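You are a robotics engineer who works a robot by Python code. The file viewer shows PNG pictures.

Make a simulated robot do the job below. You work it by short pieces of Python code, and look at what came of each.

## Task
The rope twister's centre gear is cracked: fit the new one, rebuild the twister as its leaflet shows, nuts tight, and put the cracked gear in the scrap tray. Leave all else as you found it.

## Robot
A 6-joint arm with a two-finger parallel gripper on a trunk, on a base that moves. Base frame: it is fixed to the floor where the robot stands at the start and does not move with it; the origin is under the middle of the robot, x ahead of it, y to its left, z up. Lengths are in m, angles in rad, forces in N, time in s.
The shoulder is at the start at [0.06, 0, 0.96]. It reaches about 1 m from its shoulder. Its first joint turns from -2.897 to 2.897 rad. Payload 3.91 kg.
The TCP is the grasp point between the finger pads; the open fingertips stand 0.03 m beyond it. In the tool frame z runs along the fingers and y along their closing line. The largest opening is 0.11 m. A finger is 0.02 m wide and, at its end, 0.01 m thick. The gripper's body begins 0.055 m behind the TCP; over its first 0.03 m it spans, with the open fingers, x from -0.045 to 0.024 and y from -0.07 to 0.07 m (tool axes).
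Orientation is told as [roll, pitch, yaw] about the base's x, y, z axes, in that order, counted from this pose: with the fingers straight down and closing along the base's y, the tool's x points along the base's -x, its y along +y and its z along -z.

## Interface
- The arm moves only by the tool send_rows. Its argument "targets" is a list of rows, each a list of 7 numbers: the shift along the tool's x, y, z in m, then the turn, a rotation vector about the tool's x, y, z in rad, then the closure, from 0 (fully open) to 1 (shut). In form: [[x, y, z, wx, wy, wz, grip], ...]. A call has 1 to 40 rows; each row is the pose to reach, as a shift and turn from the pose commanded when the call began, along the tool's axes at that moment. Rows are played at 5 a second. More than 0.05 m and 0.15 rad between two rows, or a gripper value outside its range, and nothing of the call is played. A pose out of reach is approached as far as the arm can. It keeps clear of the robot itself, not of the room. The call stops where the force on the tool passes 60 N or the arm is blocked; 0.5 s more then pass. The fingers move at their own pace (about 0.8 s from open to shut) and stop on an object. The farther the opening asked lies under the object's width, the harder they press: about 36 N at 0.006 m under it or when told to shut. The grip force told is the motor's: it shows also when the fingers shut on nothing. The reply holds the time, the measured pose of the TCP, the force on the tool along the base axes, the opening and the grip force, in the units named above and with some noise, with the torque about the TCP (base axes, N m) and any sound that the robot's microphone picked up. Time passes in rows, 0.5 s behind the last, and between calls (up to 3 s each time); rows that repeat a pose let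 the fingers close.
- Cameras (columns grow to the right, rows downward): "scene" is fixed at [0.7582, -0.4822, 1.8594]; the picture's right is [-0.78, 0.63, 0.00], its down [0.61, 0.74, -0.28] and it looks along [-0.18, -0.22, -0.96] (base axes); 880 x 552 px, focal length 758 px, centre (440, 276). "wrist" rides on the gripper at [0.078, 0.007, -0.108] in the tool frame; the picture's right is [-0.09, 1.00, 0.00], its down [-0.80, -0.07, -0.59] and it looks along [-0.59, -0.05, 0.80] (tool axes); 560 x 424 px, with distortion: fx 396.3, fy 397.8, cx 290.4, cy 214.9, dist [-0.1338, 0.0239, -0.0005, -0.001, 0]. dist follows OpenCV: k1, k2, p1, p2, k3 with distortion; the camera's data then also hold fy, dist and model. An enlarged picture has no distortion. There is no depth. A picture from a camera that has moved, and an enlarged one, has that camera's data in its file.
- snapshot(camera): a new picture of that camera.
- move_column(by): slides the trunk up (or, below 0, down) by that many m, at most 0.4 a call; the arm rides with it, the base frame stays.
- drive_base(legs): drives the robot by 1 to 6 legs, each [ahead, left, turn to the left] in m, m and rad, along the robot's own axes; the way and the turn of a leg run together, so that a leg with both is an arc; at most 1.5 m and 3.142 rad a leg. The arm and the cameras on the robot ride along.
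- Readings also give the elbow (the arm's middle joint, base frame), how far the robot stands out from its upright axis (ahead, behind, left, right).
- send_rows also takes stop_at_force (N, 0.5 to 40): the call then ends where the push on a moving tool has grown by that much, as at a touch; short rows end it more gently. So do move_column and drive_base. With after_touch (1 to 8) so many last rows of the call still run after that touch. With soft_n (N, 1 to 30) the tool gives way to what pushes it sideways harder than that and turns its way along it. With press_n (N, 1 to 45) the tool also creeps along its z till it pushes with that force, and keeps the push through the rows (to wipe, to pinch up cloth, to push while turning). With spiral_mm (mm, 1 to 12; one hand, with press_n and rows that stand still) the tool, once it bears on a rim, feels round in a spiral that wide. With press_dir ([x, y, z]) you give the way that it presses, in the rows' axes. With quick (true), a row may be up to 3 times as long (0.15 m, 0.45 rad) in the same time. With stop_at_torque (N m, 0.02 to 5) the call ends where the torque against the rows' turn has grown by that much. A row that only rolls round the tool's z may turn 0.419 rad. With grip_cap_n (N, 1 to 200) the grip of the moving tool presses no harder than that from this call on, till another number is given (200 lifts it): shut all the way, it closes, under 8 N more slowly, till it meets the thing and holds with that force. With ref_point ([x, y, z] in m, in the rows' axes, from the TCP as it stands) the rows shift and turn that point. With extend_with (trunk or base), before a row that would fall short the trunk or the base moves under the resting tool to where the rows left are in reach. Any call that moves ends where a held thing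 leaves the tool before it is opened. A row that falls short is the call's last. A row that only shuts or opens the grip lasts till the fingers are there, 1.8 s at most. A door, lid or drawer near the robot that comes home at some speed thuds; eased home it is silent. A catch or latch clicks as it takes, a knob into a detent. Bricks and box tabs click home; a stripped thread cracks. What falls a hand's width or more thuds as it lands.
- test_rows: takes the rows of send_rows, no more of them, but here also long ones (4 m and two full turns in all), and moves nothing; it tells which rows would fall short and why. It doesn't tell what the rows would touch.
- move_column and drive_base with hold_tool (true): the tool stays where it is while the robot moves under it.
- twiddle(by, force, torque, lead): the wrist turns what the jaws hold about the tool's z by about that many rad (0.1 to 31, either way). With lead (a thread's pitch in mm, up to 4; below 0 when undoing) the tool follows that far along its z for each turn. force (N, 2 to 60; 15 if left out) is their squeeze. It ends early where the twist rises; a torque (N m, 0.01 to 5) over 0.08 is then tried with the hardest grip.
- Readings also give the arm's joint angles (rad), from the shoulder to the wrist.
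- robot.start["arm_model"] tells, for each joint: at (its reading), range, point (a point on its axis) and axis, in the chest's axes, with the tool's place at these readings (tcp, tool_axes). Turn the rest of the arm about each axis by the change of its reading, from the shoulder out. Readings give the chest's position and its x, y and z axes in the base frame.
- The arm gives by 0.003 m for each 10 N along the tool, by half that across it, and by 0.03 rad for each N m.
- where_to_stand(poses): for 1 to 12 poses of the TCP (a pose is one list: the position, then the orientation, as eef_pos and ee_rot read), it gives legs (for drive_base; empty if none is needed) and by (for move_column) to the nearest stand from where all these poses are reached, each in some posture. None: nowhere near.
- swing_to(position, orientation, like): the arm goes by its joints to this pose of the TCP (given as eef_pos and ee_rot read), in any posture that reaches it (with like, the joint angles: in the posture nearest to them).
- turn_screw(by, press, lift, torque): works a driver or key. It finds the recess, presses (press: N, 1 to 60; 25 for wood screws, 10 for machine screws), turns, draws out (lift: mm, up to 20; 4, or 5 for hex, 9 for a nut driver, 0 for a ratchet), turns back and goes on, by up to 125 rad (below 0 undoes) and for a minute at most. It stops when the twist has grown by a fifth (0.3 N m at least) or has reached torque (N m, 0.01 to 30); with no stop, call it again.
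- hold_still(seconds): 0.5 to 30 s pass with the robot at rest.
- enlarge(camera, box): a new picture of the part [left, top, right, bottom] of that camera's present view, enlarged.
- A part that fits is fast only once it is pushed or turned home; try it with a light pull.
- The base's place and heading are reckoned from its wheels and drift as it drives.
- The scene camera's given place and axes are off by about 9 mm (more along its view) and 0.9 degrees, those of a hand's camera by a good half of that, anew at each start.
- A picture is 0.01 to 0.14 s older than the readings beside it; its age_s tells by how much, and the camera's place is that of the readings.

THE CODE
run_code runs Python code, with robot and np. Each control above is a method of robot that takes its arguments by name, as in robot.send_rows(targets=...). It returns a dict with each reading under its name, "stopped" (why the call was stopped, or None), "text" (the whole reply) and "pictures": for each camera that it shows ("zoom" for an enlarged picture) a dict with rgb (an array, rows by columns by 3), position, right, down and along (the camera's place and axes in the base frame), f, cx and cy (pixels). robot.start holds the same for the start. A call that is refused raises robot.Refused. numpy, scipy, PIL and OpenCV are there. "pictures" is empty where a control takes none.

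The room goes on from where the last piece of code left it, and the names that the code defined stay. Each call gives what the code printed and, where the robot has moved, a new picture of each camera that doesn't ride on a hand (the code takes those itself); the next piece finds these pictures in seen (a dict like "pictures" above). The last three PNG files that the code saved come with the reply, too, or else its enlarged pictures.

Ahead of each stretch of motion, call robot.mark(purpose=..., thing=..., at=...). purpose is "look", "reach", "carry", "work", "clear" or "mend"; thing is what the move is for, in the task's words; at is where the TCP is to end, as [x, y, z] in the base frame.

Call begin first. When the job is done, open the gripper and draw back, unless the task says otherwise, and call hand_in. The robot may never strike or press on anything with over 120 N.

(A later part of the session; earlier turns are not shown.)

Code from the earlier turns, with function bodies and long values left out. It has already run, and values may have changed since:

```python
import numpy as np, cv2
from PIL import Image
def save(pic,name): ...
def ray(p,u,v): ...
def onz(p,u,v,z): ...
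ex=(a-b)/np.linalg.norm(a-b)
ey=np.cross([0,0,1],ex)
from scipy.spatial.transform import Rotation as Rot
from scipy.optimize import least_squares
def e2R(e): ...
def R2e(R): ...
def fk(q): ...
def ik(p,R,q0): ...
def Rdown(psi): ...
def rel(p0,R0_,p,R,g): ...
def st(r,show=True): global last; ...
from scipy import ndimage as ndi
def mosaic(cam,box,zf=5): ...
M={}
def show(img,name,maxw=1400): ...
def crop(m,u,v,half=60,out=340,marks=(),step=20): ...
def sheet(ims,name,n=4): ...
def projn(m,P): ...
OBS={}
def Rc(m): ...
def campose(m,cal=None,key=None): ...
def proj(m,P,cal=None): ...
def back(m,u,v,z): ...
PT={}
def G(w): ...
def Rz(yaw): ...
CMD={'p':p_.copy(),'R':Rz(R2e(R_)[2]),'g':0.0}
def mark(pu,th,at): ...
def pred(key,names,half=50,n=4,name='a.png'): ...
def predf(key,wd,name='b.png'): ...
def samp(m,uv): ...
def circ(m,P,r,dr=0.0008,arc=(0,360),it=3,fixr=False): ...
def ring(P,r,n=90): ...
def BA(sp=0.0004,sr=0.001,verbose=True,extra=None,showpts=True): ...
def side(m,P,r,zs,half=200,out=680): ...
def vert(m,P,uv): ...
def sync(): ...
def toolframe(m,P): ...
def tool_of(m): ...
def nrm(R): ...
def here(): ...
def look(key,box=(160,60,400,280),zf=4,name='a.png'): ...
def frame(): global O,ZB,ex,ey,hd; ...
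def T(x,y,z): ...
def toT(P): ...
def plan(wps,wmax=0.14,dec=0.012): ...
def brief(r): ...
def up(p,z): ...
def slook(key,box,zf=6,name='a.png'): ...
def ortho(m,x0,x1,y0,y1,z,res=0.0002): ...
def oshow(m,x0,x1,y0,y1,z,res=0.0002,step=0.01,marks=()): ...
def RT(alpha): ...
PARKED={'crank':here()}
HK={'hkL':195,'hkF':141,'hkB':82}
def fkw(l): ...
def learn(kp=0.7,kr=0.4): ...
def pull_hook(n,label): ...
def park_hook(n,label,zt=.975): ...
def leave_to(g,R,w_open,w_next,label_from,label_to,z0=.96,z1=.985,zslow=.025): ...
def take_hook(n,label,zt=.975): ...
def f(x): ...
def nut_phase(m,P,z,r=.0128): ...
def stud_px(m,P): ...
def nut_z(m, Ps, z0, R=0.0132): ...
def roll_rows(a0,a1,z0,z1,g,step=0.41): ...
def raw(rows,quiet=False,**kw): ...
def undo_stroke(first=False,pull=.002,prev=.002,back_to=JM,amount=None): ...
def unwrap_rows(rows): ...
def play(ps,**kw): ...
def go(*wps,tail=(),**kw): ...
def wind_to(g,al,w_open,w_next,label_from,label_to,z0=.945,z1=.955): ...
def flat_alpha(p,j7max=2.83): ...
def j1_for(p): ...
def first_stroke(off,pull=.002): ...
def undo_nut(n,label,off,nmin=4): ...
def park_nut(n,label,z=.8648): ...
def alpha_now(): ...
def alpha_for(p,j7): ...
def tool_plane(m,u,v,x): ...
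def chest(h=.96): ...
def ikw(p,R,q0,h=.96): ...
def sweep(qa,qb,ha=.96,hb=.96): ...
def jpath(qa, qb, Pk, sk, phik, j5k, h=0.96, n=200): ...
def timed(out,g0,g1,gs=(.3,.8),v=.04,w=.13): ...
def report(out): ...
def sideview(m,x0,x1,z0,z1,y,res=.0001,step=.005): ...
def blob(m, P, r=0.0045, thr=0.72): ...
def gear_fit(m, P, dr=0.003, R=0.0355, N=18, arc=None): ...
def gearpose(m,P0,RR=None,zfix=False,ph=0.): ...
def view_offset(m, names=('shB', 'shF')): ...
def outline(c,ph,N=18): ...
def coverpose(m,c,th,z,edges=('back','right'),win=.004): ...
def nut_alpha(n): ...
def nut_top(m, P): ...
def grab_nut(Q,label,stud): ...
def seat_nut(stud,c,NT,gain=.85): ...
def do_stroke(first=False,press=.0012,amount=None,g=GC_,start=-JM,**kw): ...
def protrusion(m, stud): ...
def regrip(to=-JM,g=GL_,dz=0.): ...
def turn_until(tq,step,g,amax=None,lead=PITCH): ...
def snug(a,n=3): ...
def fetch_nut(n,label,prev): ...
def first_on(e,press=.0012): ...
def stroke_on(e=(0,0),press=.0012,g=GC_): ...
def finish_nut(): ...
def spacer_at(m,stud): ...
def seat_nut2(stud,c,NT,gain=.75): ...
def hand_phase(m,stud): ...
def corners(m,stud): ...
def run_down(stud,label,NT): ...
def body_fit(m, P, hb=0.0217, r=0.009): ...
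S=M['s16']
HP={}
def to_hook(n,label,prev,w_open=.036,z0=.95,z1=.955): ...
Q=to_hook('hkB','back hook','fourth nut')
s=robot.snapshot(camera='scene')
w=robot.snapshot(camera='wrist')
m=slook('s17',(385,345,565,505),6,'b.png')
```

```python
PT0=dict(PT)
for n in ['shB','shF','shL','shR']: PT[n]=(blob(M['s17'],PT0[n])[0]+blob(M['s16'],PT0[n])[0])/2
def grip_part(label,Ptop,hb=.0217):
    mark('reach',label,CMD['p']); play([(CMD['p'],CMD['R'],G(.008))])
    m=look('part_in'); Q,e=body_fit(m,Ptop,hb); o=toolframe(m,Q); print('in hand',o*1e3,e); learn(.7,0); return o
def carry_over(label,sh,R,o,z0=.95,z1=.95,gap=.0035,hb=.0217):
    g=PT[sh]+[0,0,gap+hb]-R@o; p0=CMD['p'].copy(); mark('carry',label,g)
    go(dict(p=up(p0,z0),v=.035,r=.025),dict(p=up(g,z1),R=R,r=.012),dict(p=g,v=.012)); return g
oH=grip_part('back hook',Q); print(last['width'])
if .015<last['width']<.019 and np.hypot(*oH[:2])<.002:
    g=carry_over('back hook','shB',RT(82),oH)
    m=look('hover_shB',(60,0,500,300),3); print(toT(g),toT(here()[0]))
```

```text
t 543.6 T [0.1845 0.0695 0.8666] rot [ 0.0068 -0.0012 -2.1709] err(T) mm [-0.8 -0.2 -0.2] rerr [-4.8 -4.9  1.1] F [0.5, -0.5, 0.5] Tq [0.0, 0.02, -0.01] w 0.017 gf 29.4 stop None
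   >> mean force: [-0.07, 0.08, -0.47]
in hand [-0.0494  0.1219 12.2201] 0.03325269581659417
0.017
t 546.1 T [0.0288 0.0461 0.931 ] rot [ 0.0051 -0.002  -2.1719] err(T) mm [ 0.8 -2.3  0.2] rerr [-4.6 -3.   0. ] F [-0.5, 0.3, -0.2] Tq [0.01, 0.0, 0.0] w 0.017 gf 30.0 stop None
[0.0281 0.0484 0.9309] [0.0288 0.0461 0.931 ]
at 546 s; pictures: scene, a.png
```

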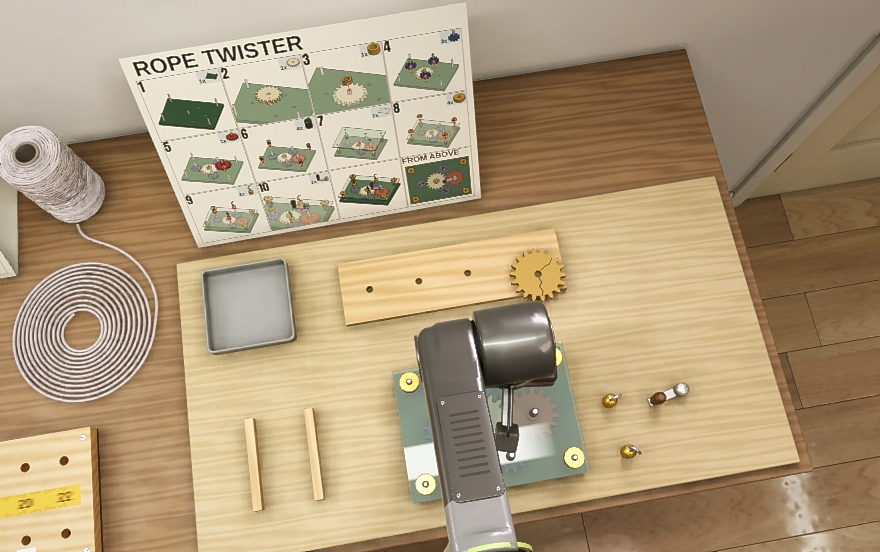

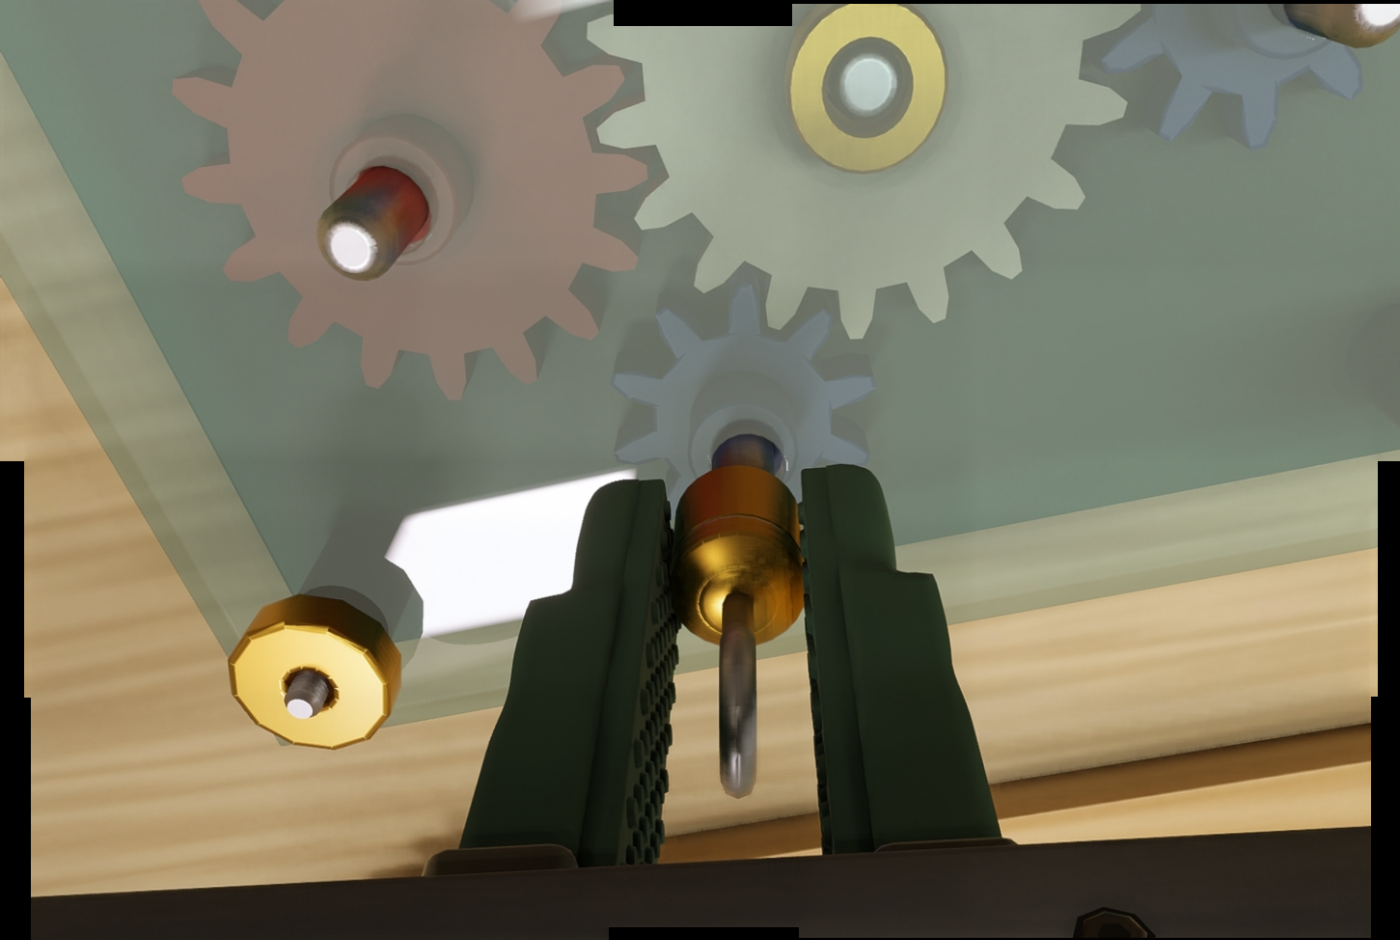

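```python
def vo(m,names):
    uv=[proj(m,blob(m,PT[n],r=.0045 if n[:2]=='sh' else .0035)[0]) for n in names]
    s=least_squares(lambda d:np.concatenate([proj(m,PT[n]+d)-u for n,u in zip(names,uv)]),np.zeros(3),x_scale=1e-3); return s.x,s.fun
def vT(v): return np.array([v@ex,v@ey,v[2]])
def hover_err(key,sh,o,names,hb=.0217,box=(0,0,560,300)):
    m=look(key,box,3,None); p,R=tool_of(m)
    Q,e=body_fit(m,p+R@o,hb); print('in hand',toolframe(m,Q)*1e3,e)
    for n in names: print(n,vT(blob(m,PT[n],r=.0045 if n[:2]=='sh' else .0035)[0]-PT[n])*1e3)
    d,res=vo(m,names); print('view offset',vT(d)*1e3,res)
    bot=Q+R[:,2]*0-[0,0,hb]; err=bot-(PT[sh]+d); print('bottom - tip (T) mm',vT(err)*1e3)
    return m,err,d
m,err,d=hover_err('hover_shB','shB',oH,['shR','stBR','shL'])
# the shaft's foot in the cover hole, as a check
Pc,r,e=circ(m,up(PT['shB']+d,.878+d[2]),.0075,dr=.001,arc=(0,360)) ; print(vT(Pc-PT['shB']-d)*1e3,r,e)
show(oshow(m,0.005,0.05,0.025,0.07,.878,0.00005,0.005,[toT(PT['shB']+d)]),'b.png')
```

```text
in hand [-0.0973  0.093  12.22  ] 0.01994011647242973
shR [ 0.3001 -0.338   0.    ]
stBR [ 0.1572 -0.4277  0.    ]
shL [ 0.0663 -0.2163  0.    ]
view offset [ 0.1822 -0.3317  0.1216] [ 0.6542  0.1254 -0.1172  0.9843 -0.4997 -0.7953]
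bottom - tip (T) mm [ 0.5815 -1.8657  3.5615]
[  0.2189   0.4128 -15.4306] 0.007282222168663653 0.07556006727869127
at 546 s; pictures: b.png
```

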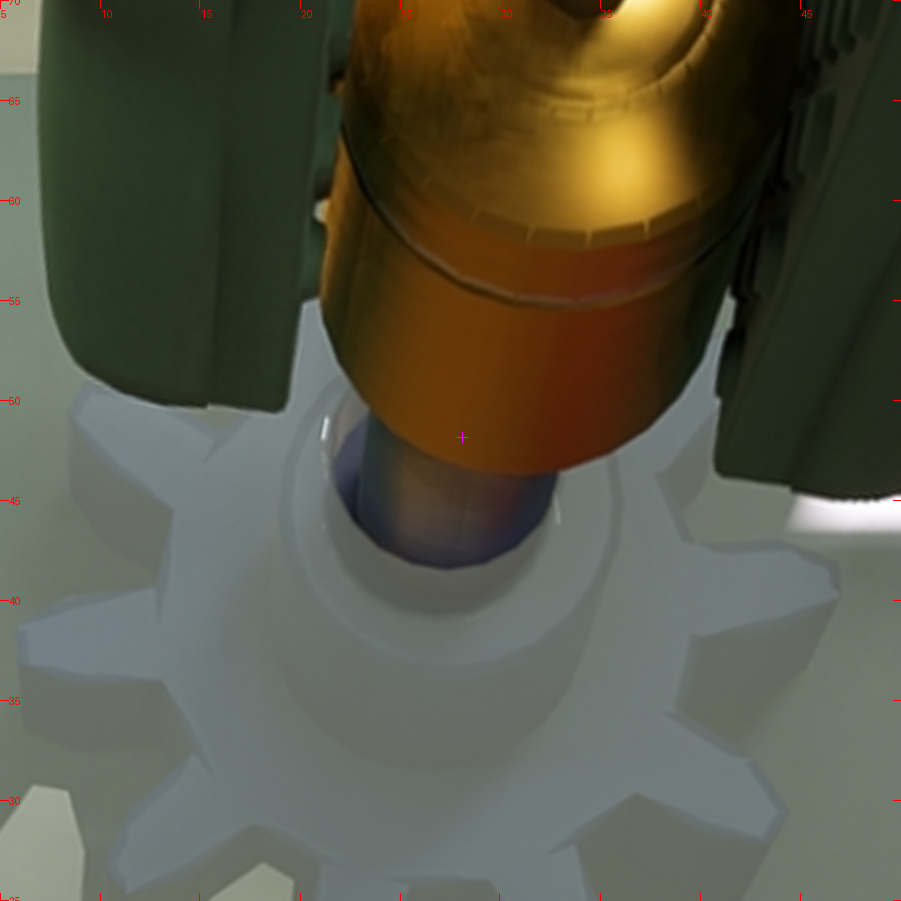

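```python
p0=CMD['p'].copy(); c=-.8*np.r_[err[:2],0]
zs=p0[2]-err[2]-(.8934-.880)   # seated
mark('work','back hook',up(p0+c,zs))
r=go(dict(p=p0+c-[0,0,.0025],v=.003),dict(p=up(p0+c,zs-.003),v=.004),stop_at_force=12)
print(r['text'][-400:]); print(zs)
m,err,d=hover_err('on_shB','shB',oH,['shR','stBR']); show(m['rgb'],'a.png')
```

```text
t 547.7 T [0.0289 0.0486 0.9147] rot [ 0.0047  0.     -2.1722] err(T) mm [ 1.3 -1.2  3.8] rerr [-2.7 -3.9 -0.3] F [2.4, 4.0, 7.6] Tq [0.14, -0.05, 0.02] w 0.017 gf 30.4 stop None
   >> heard: snap
 0.0, 1.206, 0.005, 1.225, 0.131]
elbow: [0.8394, -0.3153, 1.289]
joints allow a turn about the tool's z of: [2.793, -3.142]
trunk travel left (down, up): [-0.345, 0.195]
robot x, y, heading: [0.974, -0.0432, -1.986]
stands out: [0.668, 0.28, 0.28, 0.28]
chest position: [0.9722, -0.0414, 0.9297]
chest axes: [[-0.4056, -0.914, -0.0005], [0.914, -0.4056, 0.0001], [-0.0003, -0.0004, 1.0]]
heard: snap
0.9138892125939698
in hand [-0.0399  0.0849 12.2199] 0.0193002617946908
shR [ 0.8099 -0.2331  0.    ]
stBR [ 0.8122 -0.1997  0.    ]
view offset [ 0.7804 -0.2433  0.0561] [ 0.052   0.0047 -0.068  -0.0062]
bottom - tip (T) mm [  0.0324   0.482  -12.6848]
at 548 s; pictures: scene, a.png
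```

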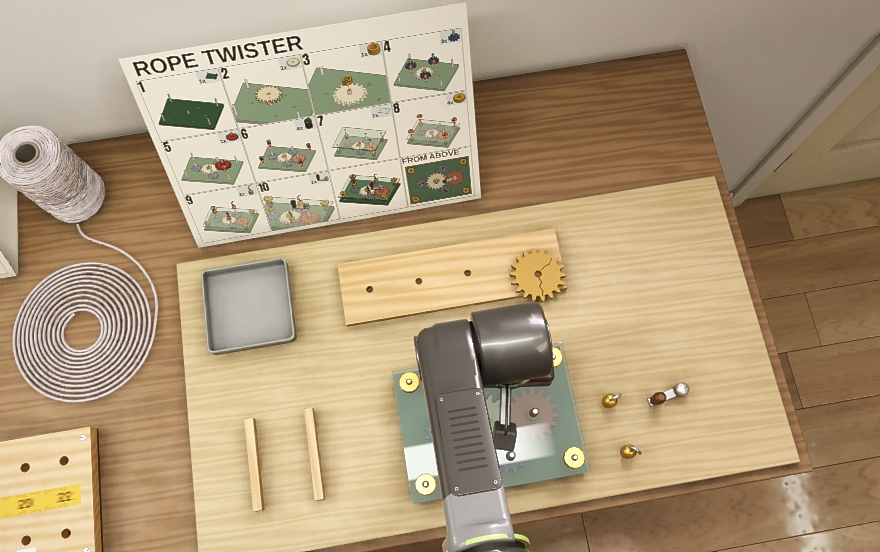

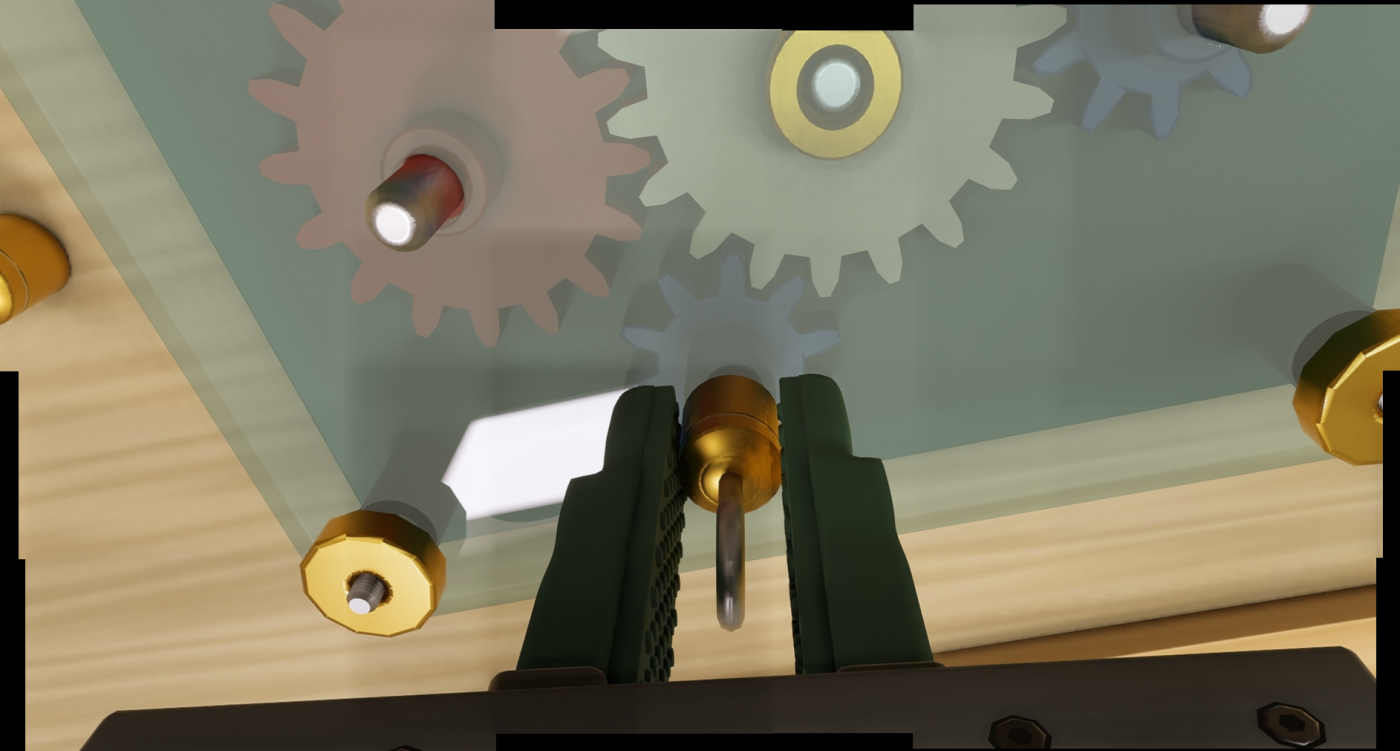

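```python
def press_pull(label,dpress=.003,dpull=.0038,kxy=.6):
    p,R=here(); p0=CMD['p'].copy(); p0[:2]+=kxy*(p[:2]-p0[:2])
    mark('work',label,p)
    if dpress:
        r=go(dict(p=p0-[0,0,dpress],v=.003),stop_at_force=14); z1=here()[0][2]
        m=look('pressed',(0,0,560,300),3,None)
    else: z1=p[2]
    r=go(dict(p=up(p0,z1+dpull),v=.005))
    m=look('pulled',(0,0,560,300),3,None); print('rise mm',(here()[0][2]-z1)*1e3); return z1
z1=press_pull('back hook')
for k in ['on_shB','pressed','pulled']:
    m=M[k]; p,R=tool_of(m); Qq,e=body_fit(m,p+R@oH); d,res=vo(m,['shR','stBR']); print(k,toolframe(m,Qq)*1e3,vT(Qq-[0,0,.0217]-PT['shB']-d)*1e3)
```

```text
t 548.3 T [0.0287 0.0482 0.9143] rot [ 0.0048 -0.0014 -2.1741] err(T) mm [ 0.4 -1.   6.4] rerr [-3.9 -3.2 -2.1] F [2.5, 2.7, 12.8] Tq [0.06, -0.07, -0.03] w 0.017 gf 30.0 stop None
t 549.3 T [0.0282 0.0492 0.9153] rot [ 0.0022  0.0049 -2.1715] err(T) mm [-0.2  0.1 -2.8] rerr [ 2.8 -4.6  0.5] F [1.5, 1.9, -7.5] Tq [0.02, -0.02, 0.03] w 0.017 gf 29.8 stop None
rise mm 0.9897127503529779
on_shB [-0.0399  0.0849 12.2199] [  0.0324   0.482  -12.6848]
pressed [-0.0636  0.09   12.22  ] [ -0.021    0.3212 -12.6813]
pulled [ 0.0439  0.0535 12.2204] [  0.0538   0.3996 -12.0228]
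at 549 s; pictures: scene, 1044_zoom.png, 1045_zoom.png, 1046_zoom.png
```

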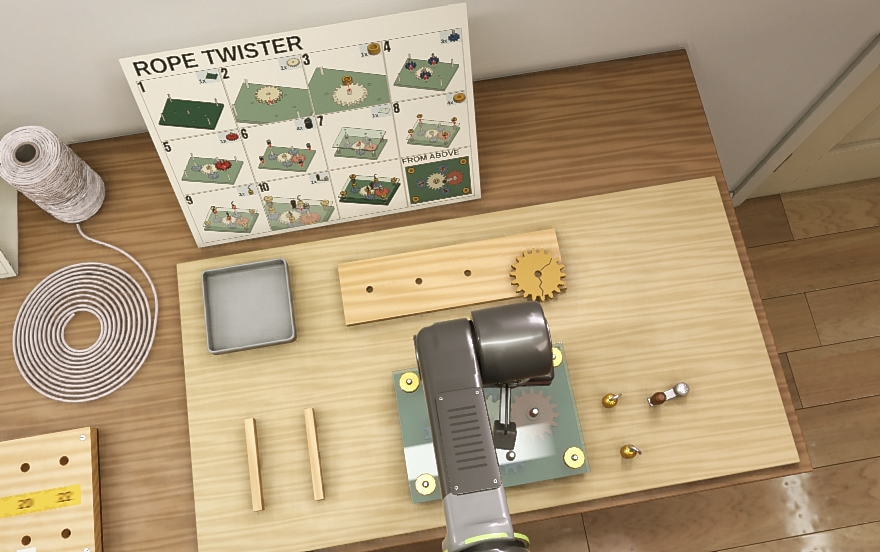

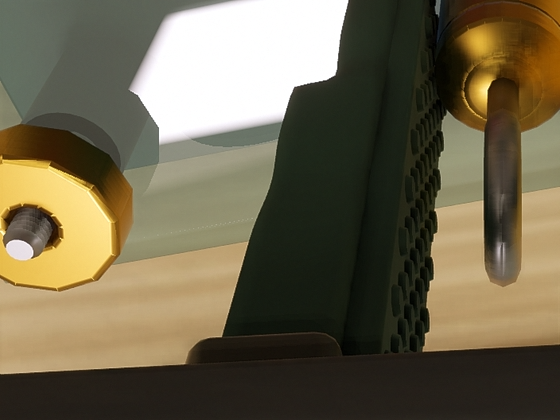

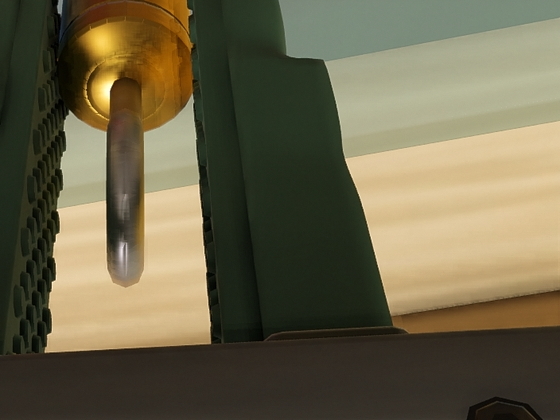

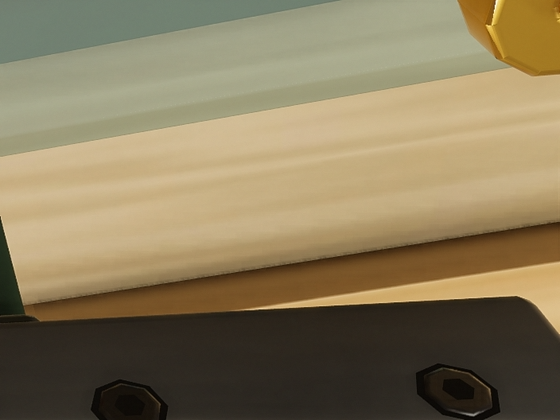

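```python
Q=to_hook('hkF','front hook','back hook',w_open=.034,z0=.99,z1=.975); print(vT(Q-HP['hkF'])*1e3)
```

```text
t 550.5 T [0.0289 0.0488 0.9157] rot [ 0.004   0.0059 -2.1741] err(T) mm [ 0.6 -0.4 -1.3] rerr [ 2.6 -6.6 -2.2] F [0.1, 0.1, 0.0] Tq [0.03, 0.02, 0.01] w 0.034 gf 0.1 stop None
   >> mean force: [0.0, -0.02, -0.95]
t 554.3 T [ 0.1878 -0.0681  0.8668] rot [ 0.0021 -0.0024 -1.1441] err(T) mm [2.6 0.2 0. ] rerr [-1.3 -2.9 -1.9] F [-0.3, 0.6, 0.1] Tq [-0.02, 0.01, 0.03] w 0.034 gf 0.0 stop None
hook [ 0.1856 -0.0689  0.8544] 0.02299386487350446 [-1.1683  1.9556 12.4565]
[ 0.4553 -0.6     0.    ]
at 554 s; pictures: scene, a.png
```

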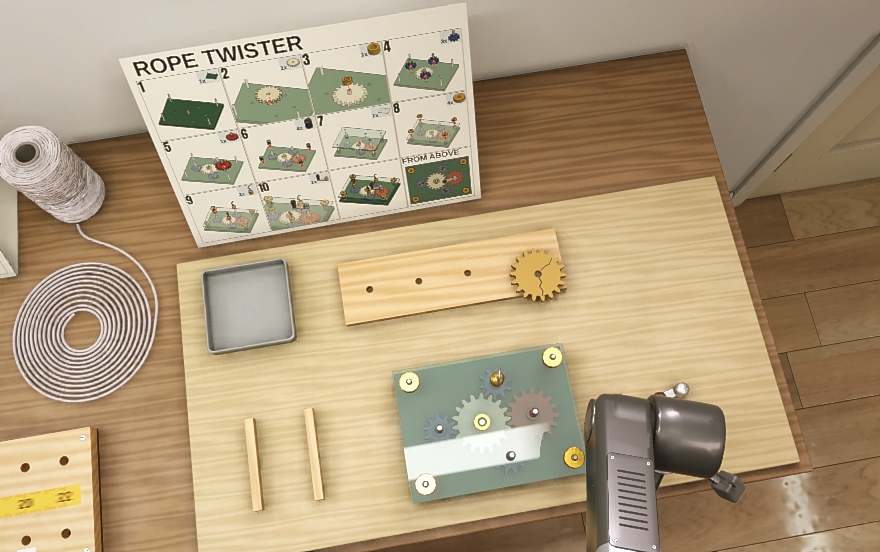

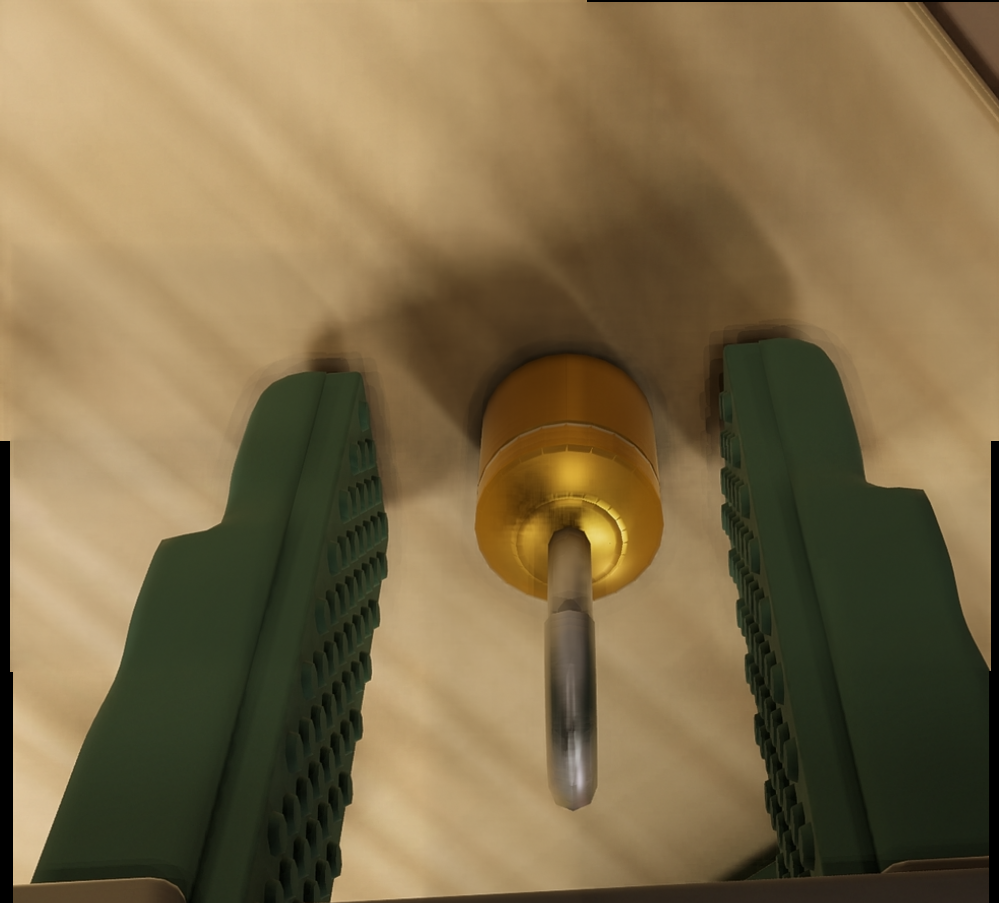

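```python
def grip_part(label,Ptop,hb=.0217,k=.7):
    p,R=here(); c=k*np.r_[(Ptop-p)[:2],0]; g=CMD['p']+(c if np.linalg.norm(c)>.0005 else 0)
    mark('reach',label,g)
    play(([(g,CMD['R'],G(.028))] if np.linalg.norm(c)>.0005 else [])+[(g,CMD['R'],G(.008))])
    m=look('part_in'); Q,e=body_fit(m,Ptop,hb); o=toolframe(m,Q); print('in hand',o*1e3,e); learn(.7,0); return o
oH=grip_part('front hook',Q); print(last['width'],last['stopped'])
if .015<last['width']<.019 and np.hypot(*oH[:2])<.002 and not last['stopped']:
    g=carry_over('front hook','shF',RT(141),oH)
    m=look('hover_shF',(0,0,560,300),3); print(toT(g),toT(here()[0]))
```

```text
t 555.2 T [ 0.1848 -0.0671  0.8672] rot [-0.0022  0.0034 -1.1448] err(T) mm [1.2 1.8 0.4] rerr [ 2.2  3.4 -2.6] F [-0.4, -0.1, 1.0] Tq [-0.01, -0.01, 0.03] w 0.017 gf 32.8 stop None
in hand [ 0.9135  0.0058 12.8051] 0.01840421436792205
0.017 None
t 557.7 T [ 0.0259 -0.0479  0.9322] rot [-0.0029  0.0034 -1.1453] err(T) mm [-1.2 -0.1  0.9] rerr [ 1.9  4.1 -3.1] F [0.3, 0.0, -0.4] Tq [-0.02, 0.01, -0.01] w 0.017 gf 32.2 stop None
[ 0.0271 -0.0478  0.9314] [ 0.0259 -0.0479  0.9322]
at 558 s; pictures: scene, a.png
```

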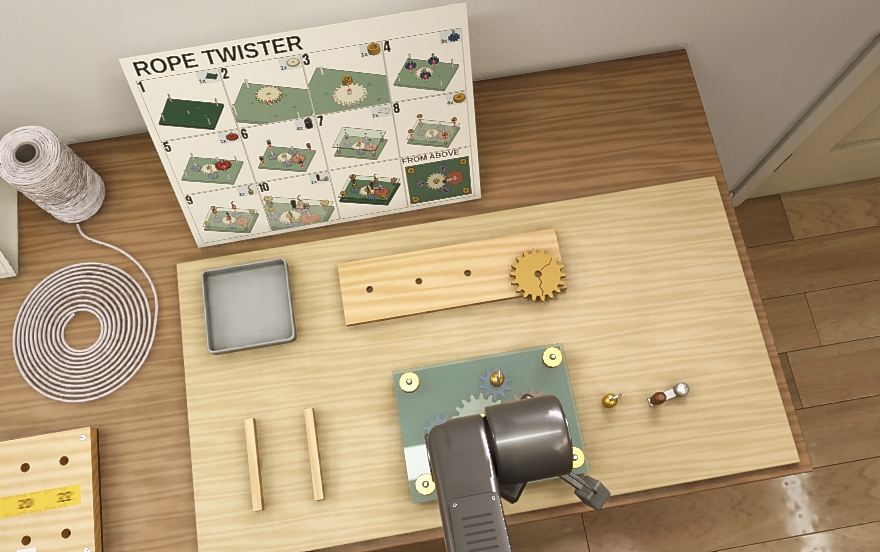

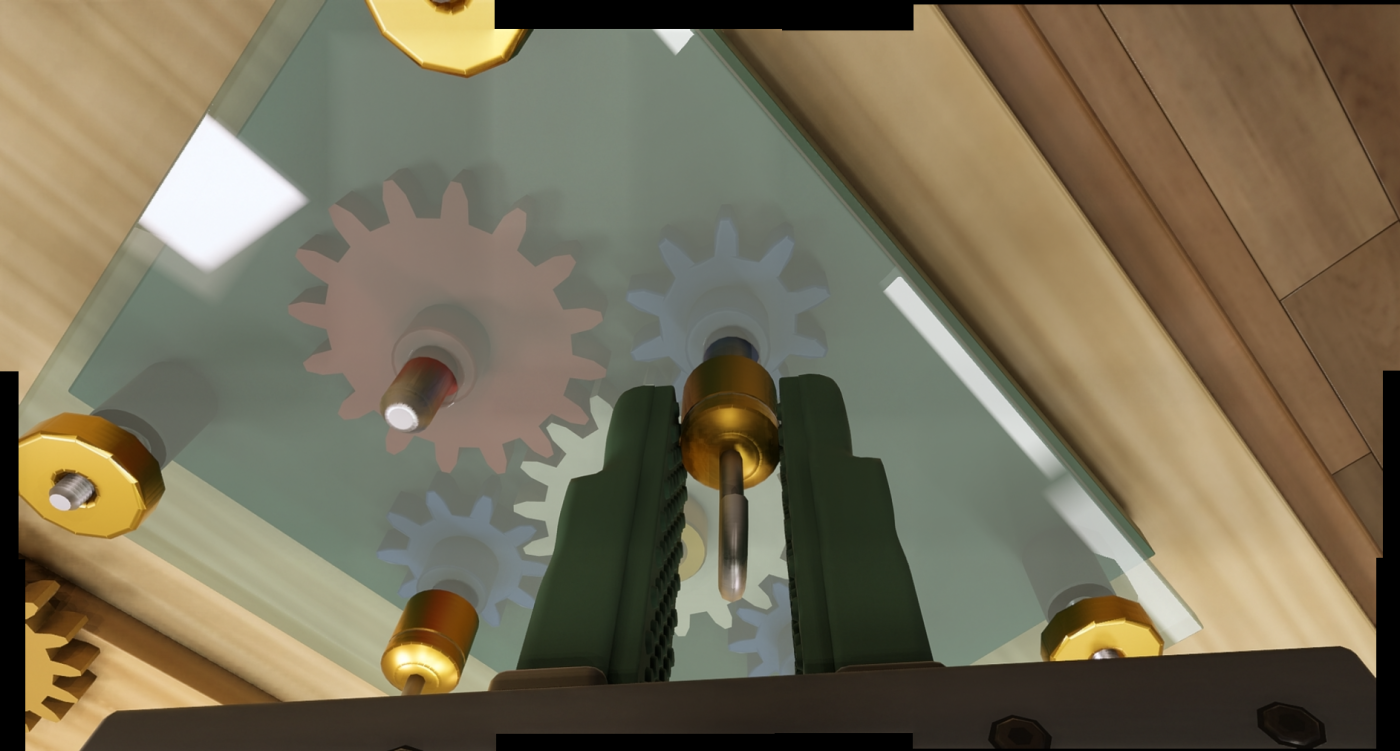

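```python
m,err,d=hover_err('hover_shF','shF',oH,['shR','stBR'])
a=M['part_in']; b=look('tmp',name=None); 
show(np.hstack([a['rgb'][250:,300:850],b['rgb'][250:,300:850]]),'a.png')
p,R=tool_of(b); print(toolframe(b,body_fit(b,p+R@oH)[0])*1e3, toolframe(b,body_fit(b,p+R@(oH+[.002,0,0]))[0])*1e3)
```

```text
in hand [ 3.4865  0.0849 12.8136] 0.03796966482137777
shR [ 0.3044 -0.182   0.    ]
stBR [ 0.1628 -0.3865  0.    ]
view offset [ 0.2489  0.1674 -0.4982] [ 0.0196  0.0785 -0.0207 -0.0827]
bottom - tip (T) mm [ 0.5202 -1.97    4.8677]
[ 3.4863  0.0781 12.8136] [ 3.4874  0.0769 12.8068]
at 558 s; pictures: a.png
```

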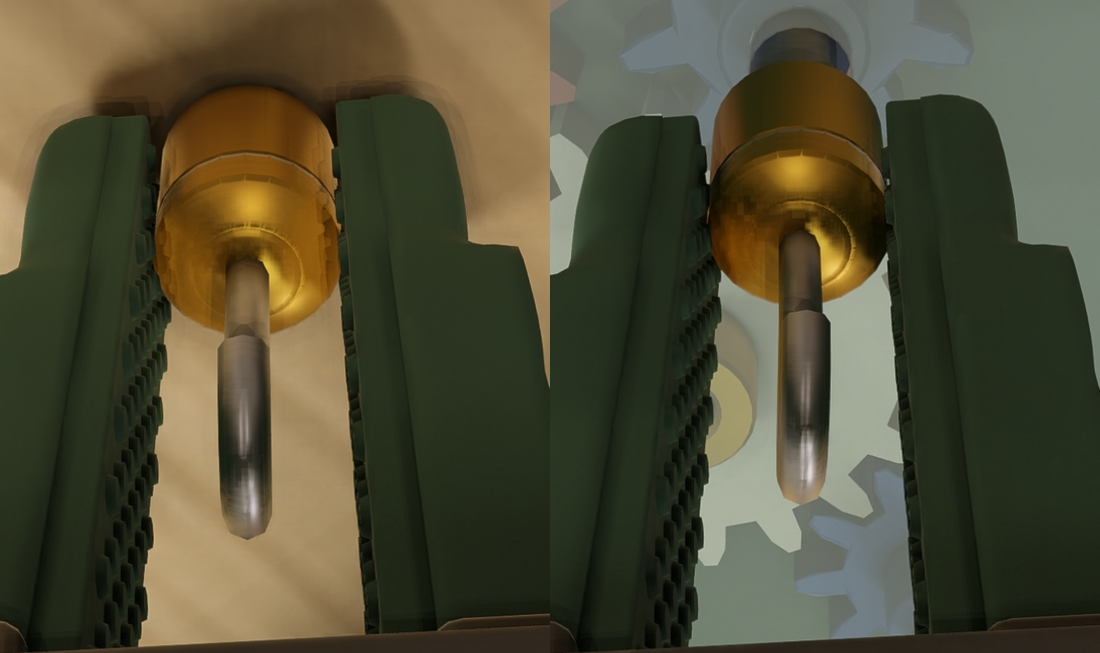

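```python
b=look('hf',(220,110,360,270),6,None)
def wid(m,o):
    p,R=tool_of(m); P=p+R@o; c,_=campose(m); away=np.degrees(np.arctan2(*(P-c)[[1,0]]))
    Qb,r,e=circ(m,P-[0,0,.0217],.009,dr=.001,arc=(away+180-75,away+180+75))
    return toolframe(m,Qb)*1e3,r*1e3,e
print('B',wid(M['hover_shB'],np.array([0,0.0001,.0122])))
print('over',wid(M['hook_over'],np.array([-.00117,.00196,.01246])))
print('in',wid(M['part_in'],oH))
print('now',wid(b,np.array([.0035,0,.0128])),wid(M['tmp'],np.array([.0035,0,.0128])))
def plane(m,y=0.,x0=-.02,x1=.025,z0=-.03,z1=.045,res=.0001):
    p,R=tool_of(m); X,Z=np.meshgrid(np.arange(x0,x1,res),np.arange(z0,z1,res)); P=p+np.stack([X,0*X+y,Z],-1)@R.T
    return samp(m,proj(m,P)).astype(np.uint8)
def strip(m,zc=.02):
    p,R=tool_of(m); Y,X=np.meshgrid(np.arange(-.016,.016,.00006),np.arange(.022,-.045,-.00006)); P=p+np.stack([X,Y,0*X+zc],-1)@R.T
    return samp(m,proj(m,P)).astype(np.uint8)
show(np.hstack([strip(M[k]) for k in ['hook_over','part_in','hf']]),'a.png',1700)
```

```text
B (array([ 0.1108, -0.0022, 33.8996]), np.float64(8.890020402012633), 0.01233665718063297)
over (array([-0.9867,  1.92  , 34.1596]), np.float64(8.891852203291059), 0.02158809182747503)
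in (array([ 0.9057,  0.0621, 34.5051]), np.float64(8.950223777510827), 0.017115796457929683)
now (array([ 4.0085,  0.1677, 34.5015]), np.float64(8.594210518171787), 0.007338983006557792) (array([ 3.9634,  0.1762, 34.5013]), np.float64(8.611763101166066), 0.006229800772493958)
at 558 s; pictures: a.png
```

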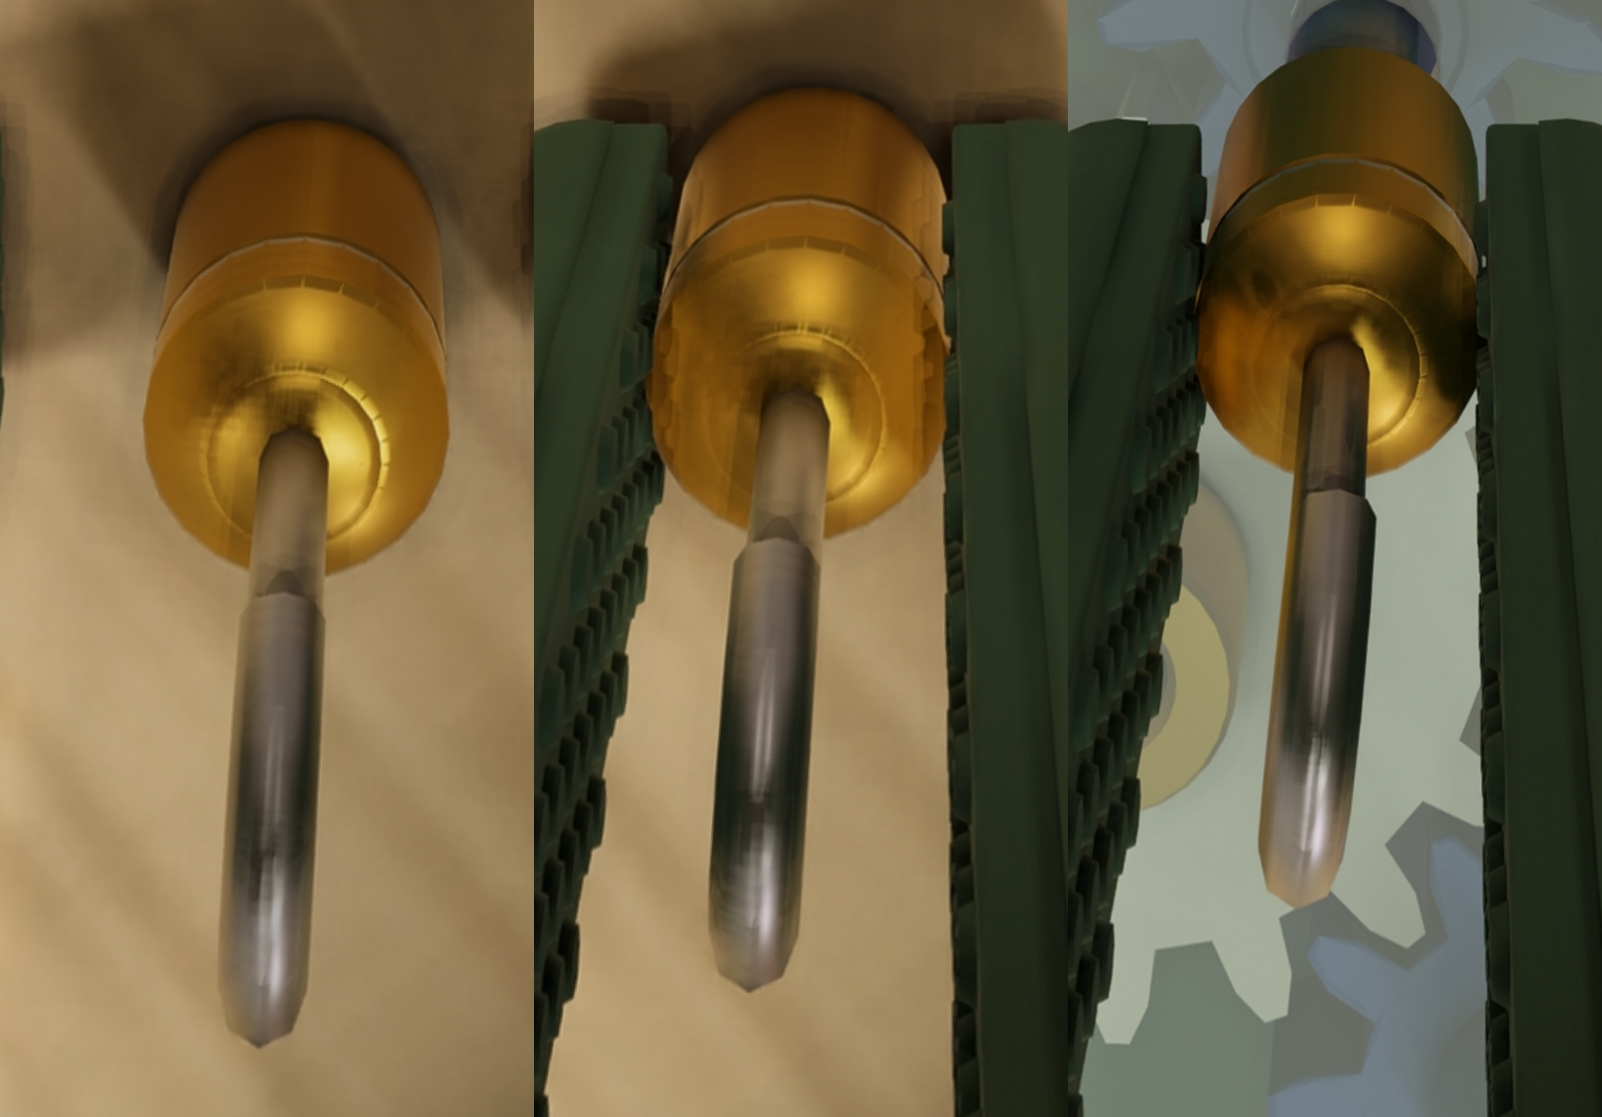

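```python
def rim_edges(m,o,tilt,rings,dr=.0006):
    p,R=tool_of(m); Rh=R@Rot.from_rotvec([tilt[0],tilt[1],0]).as_matrix(); c,_=campose(m); out=[]
    for k,(h,r,arcs) in enumerate(rings):
        a=np.radians(np.concatenate([np.arange(x,y,3.) for x,y in arcs])); D=np.stack([np.cos(a),np.sin(a),0*a],1)@Rh.T
        C=p+R@o-Rh[:,2]*h; rr=r+np.linspace(-dr,dr,61); Pq=C+D[:,None]*rr[None,:,None]
        I=samp(m,proj(m,Pq)); g=np.linalg.norm(ndi.gaussian_filter1d(I,2,axis=1,order=1),axis=2); j=g.argmax(1)
        for i in range(len(a)):
            if 1<j[i]<59: out.append((k,R.T@(Pq[i,j[i]]-c)))
    return np.array([x[0] for x in out]),np.array([x[1] for x in out]),R.T@(c-p)
def rim_res(K,D,c,o,tilt,rings):
    Rh=Rot.from_rotvec([tilt[0],tilt[1],0]).as_matrix(); cl=Rh.T@(c-o); Dl=D@Rh
    h=np.array([rings[k][0] for k in K]); r=np.array([rings[k][1] for k in K]); q=cl+Dl*((-h-cl[2])/Dl[:,2])[:,None]
    return (np.hypot(q[:,0],q[:,1])-r)*1e4
def draw_r(m,o,tilt,rings):
    p,R=tool_of(m); Rh=R@Rot.from_rotvec([tilt[0],tilt[1],0]).as_matrix(); im=m['rgb'].copy()
    for h,r,arcs in rings:
        a=np.radians(np.concatenate([np.arange(x,y,6.) for x,y in arcs])); P=p+R@o-Rh[:,2]*h+r*np.stack([np.cos(a),np.sin(a),0*a],1)@Rh.T
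        for u in proj(m,P): cv2.circle(im,(int(round(u[0])),int(round(u[1]))),1,(0,255,255),-1)
    u=proj(m,p+R@o-Rh[:,2]*.012); s=m['f']*.018/.15
    x0,y0=int(u[0]-s),int(u[1]-s*1.1); return cv2.resize(im[max(y0,0):int(y0+2.2*s),x0:int(x0+2*s)],(600,660))
# o is here the bottom centre in the tool frame
ref=M['hook_over']; oR=np.array([-.00100,.00192,.03416])
rings=[(0,.0089,[(-70,70)]),(.0143,.0089,[(-60,60)]),(.0187,.0089,[(100,160),(200,260)])]
for it in range(3):
    K,D,c=rim_edges(ref,oR,(0,0),rings,.001 if it==0 else .0005)
    s=least_squares(lambda x:rim_res(K,D,c,oR,(0,0),[rings[0],(x[0],.0089,0),(x[1],.0089,0)]),[rings[1][0],rings[2][0]],loss='cauchy',x_scale=1e-3)
    rings=[rings[0],(s.x[0],.0089,rings[1][2]),(s.x[1],.0089,rings[2][2])]; print(s.x,np.median(np.abs(s.fun)))
def hook_pose(m,o,free=False):
    x=np.r_[o,0,0]
    for it in range(4):
        K,D,c=rim_edges(m,x[:3],x[3:],rings,.0009 if it==0 else .0005)
        s=least_squares(lambda x:np.r_[rim_res(K,D,c,x[:3],x[3:],rings),x[3:]*(10 if free else 3000)],x,loss='cauchy',x_scale=[1e-3]*3+[.03]*2); x=s.x
    return x,np.median(np.abs(s.fun))/10
ims=[]
for k,o in [('hook_over',oR),('hover_shB',[0,0,.0339]),('part_in',[.0009,0,.0345]),('hf',[.0014,0,.0395])]:
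    for fr in (False,True):
        x,e=hook_pose(M[k],np.array(o),fr); print(k,fr,x*1e3,e)
    if k!='hover_shB': ims.append(draw_r(M[k],x[:3],x[3:],rings))
show(np.hstack(ims),'a.png',1800)
```

```text
[0.0144 0.0181] 0.26787786818482234
[0.0144 0.0181] 0.2532647303348304
[0.0144 0.0181] 0.16683255810275716
hook_over False [-1.0079  1.9196 34.1685 -0.0216 -0.0134] 0.016975350413110657
hook_over True [-0.9993  1.9331 34.14   -1.1391 -0.5309] 0.017457664977732837
hover_shB False [ 0.5633  0.0894 32.9208  0.0428 -0.0721] 0.033236121948269914
hover_shB True [ 0.5974  0.0617 32.7797  3.2815 -4.3342] 0.03310272088369835
part_in False [ 1.2168  0.0663 33.9274 -0.03   -9.4167] 0.03342677874515476
part_in True [  1.232    0.0896  33.8739  -2.8401 -10.8615] 0.03405326612433354
hf False [ 1.9099  0.0527 38.3253  0.1073  0.1526] 0.06703734479993582
hf True [ 1.6745 -0.056  39.0855  8.5638 19.6999] 0.03287595274968115
at 558 s; pictures: a.png
```

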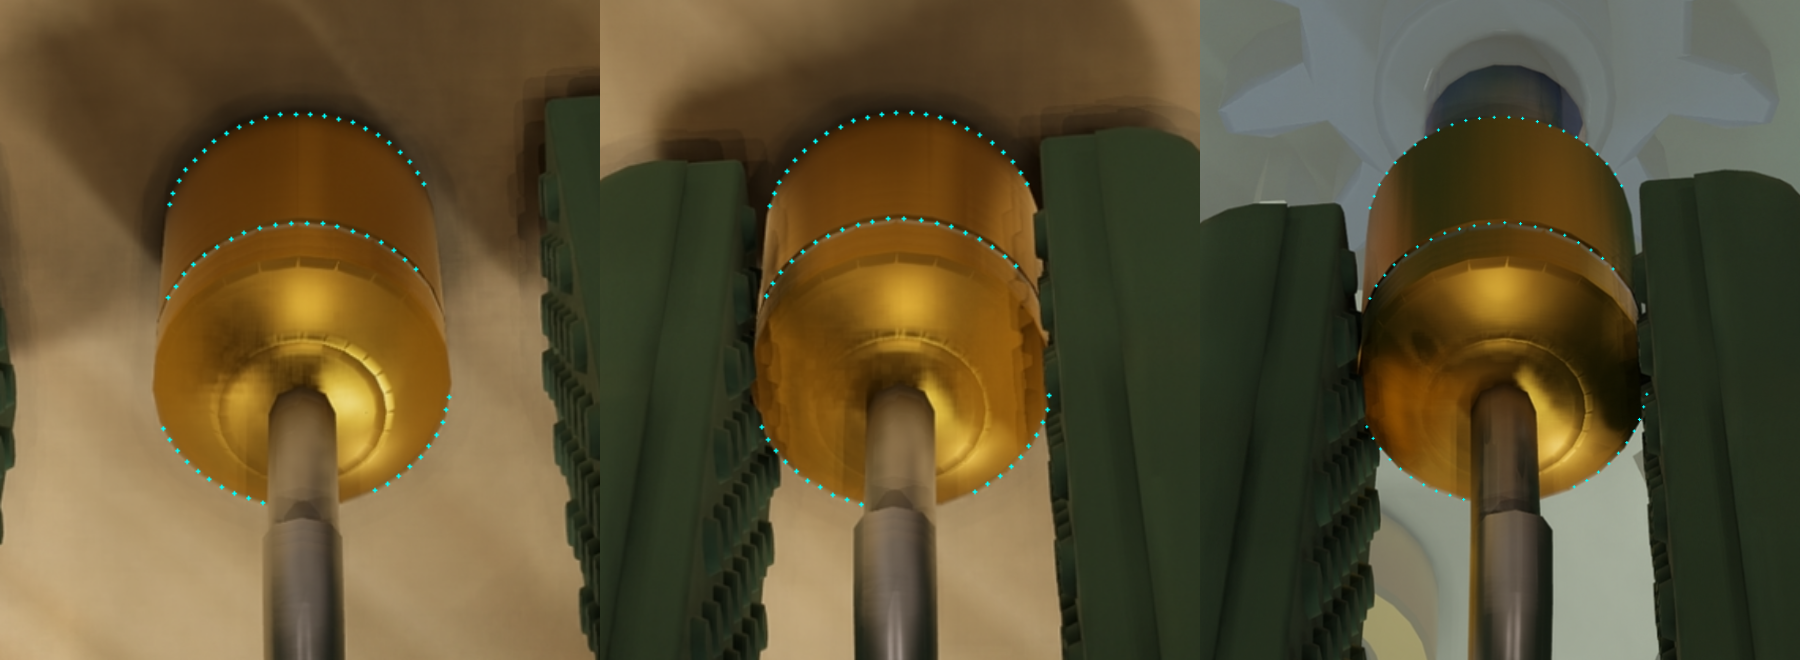

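```python
m=M['hover_shF']; p,R=tool_of(m); ob=np.array([.0015,0,.0394]); err=p+R@ob-(PT['shF']+d); print(vT(err)*1e3)
p0=CMD['p'].copy(); c=-.75*np.r_[err[:2],0]; zs=p0[2]-err[2]-.0134
mark('work','front hook',up(p0+c,zs))
r=go(dict(p=p0+c-[0,0,.001],v=.002),dict(p=up(p0+c,zs-.005),v=.004),stop_at_force=14)
b=look('hf',(220,110,360,270),6,None); x,e=hook_pose(b,ob,True); print(x*1e3,e)
m=look('on_shF',(0,0,560,300),3,'a.png'); d,res=vo(m,['shR','stBR']); p,R=tool_of(m); print(vT(d)*1e3,vT(p+R@x[:3]-PT['shF']-d)*1e3)
```

```text
[-0.8464 -0.6458 -0.025 ]
t 559.3 T [ 0.027  -0.0484  0.9203] rot [-0.0041  0.0022 -1.1434] err(T) mm [-0.7 -1.1  7.3] rerr [ 0.3  4.7 -1.2] F [-2.3, 1.9, 11.3] Tq [0.02, -0.03, 0.07] w 0.017 gf 31.9 stop None
   >> heard: snap
[ 1.4878  0.0441 38.9989  0.7605  4.5639] 0.033294495517307426
[ 0.2835 -0.1434 -1.2032] [  0.2124  -0.8281 -10.9018]
at 559 s; pictures: scene, a.png
```

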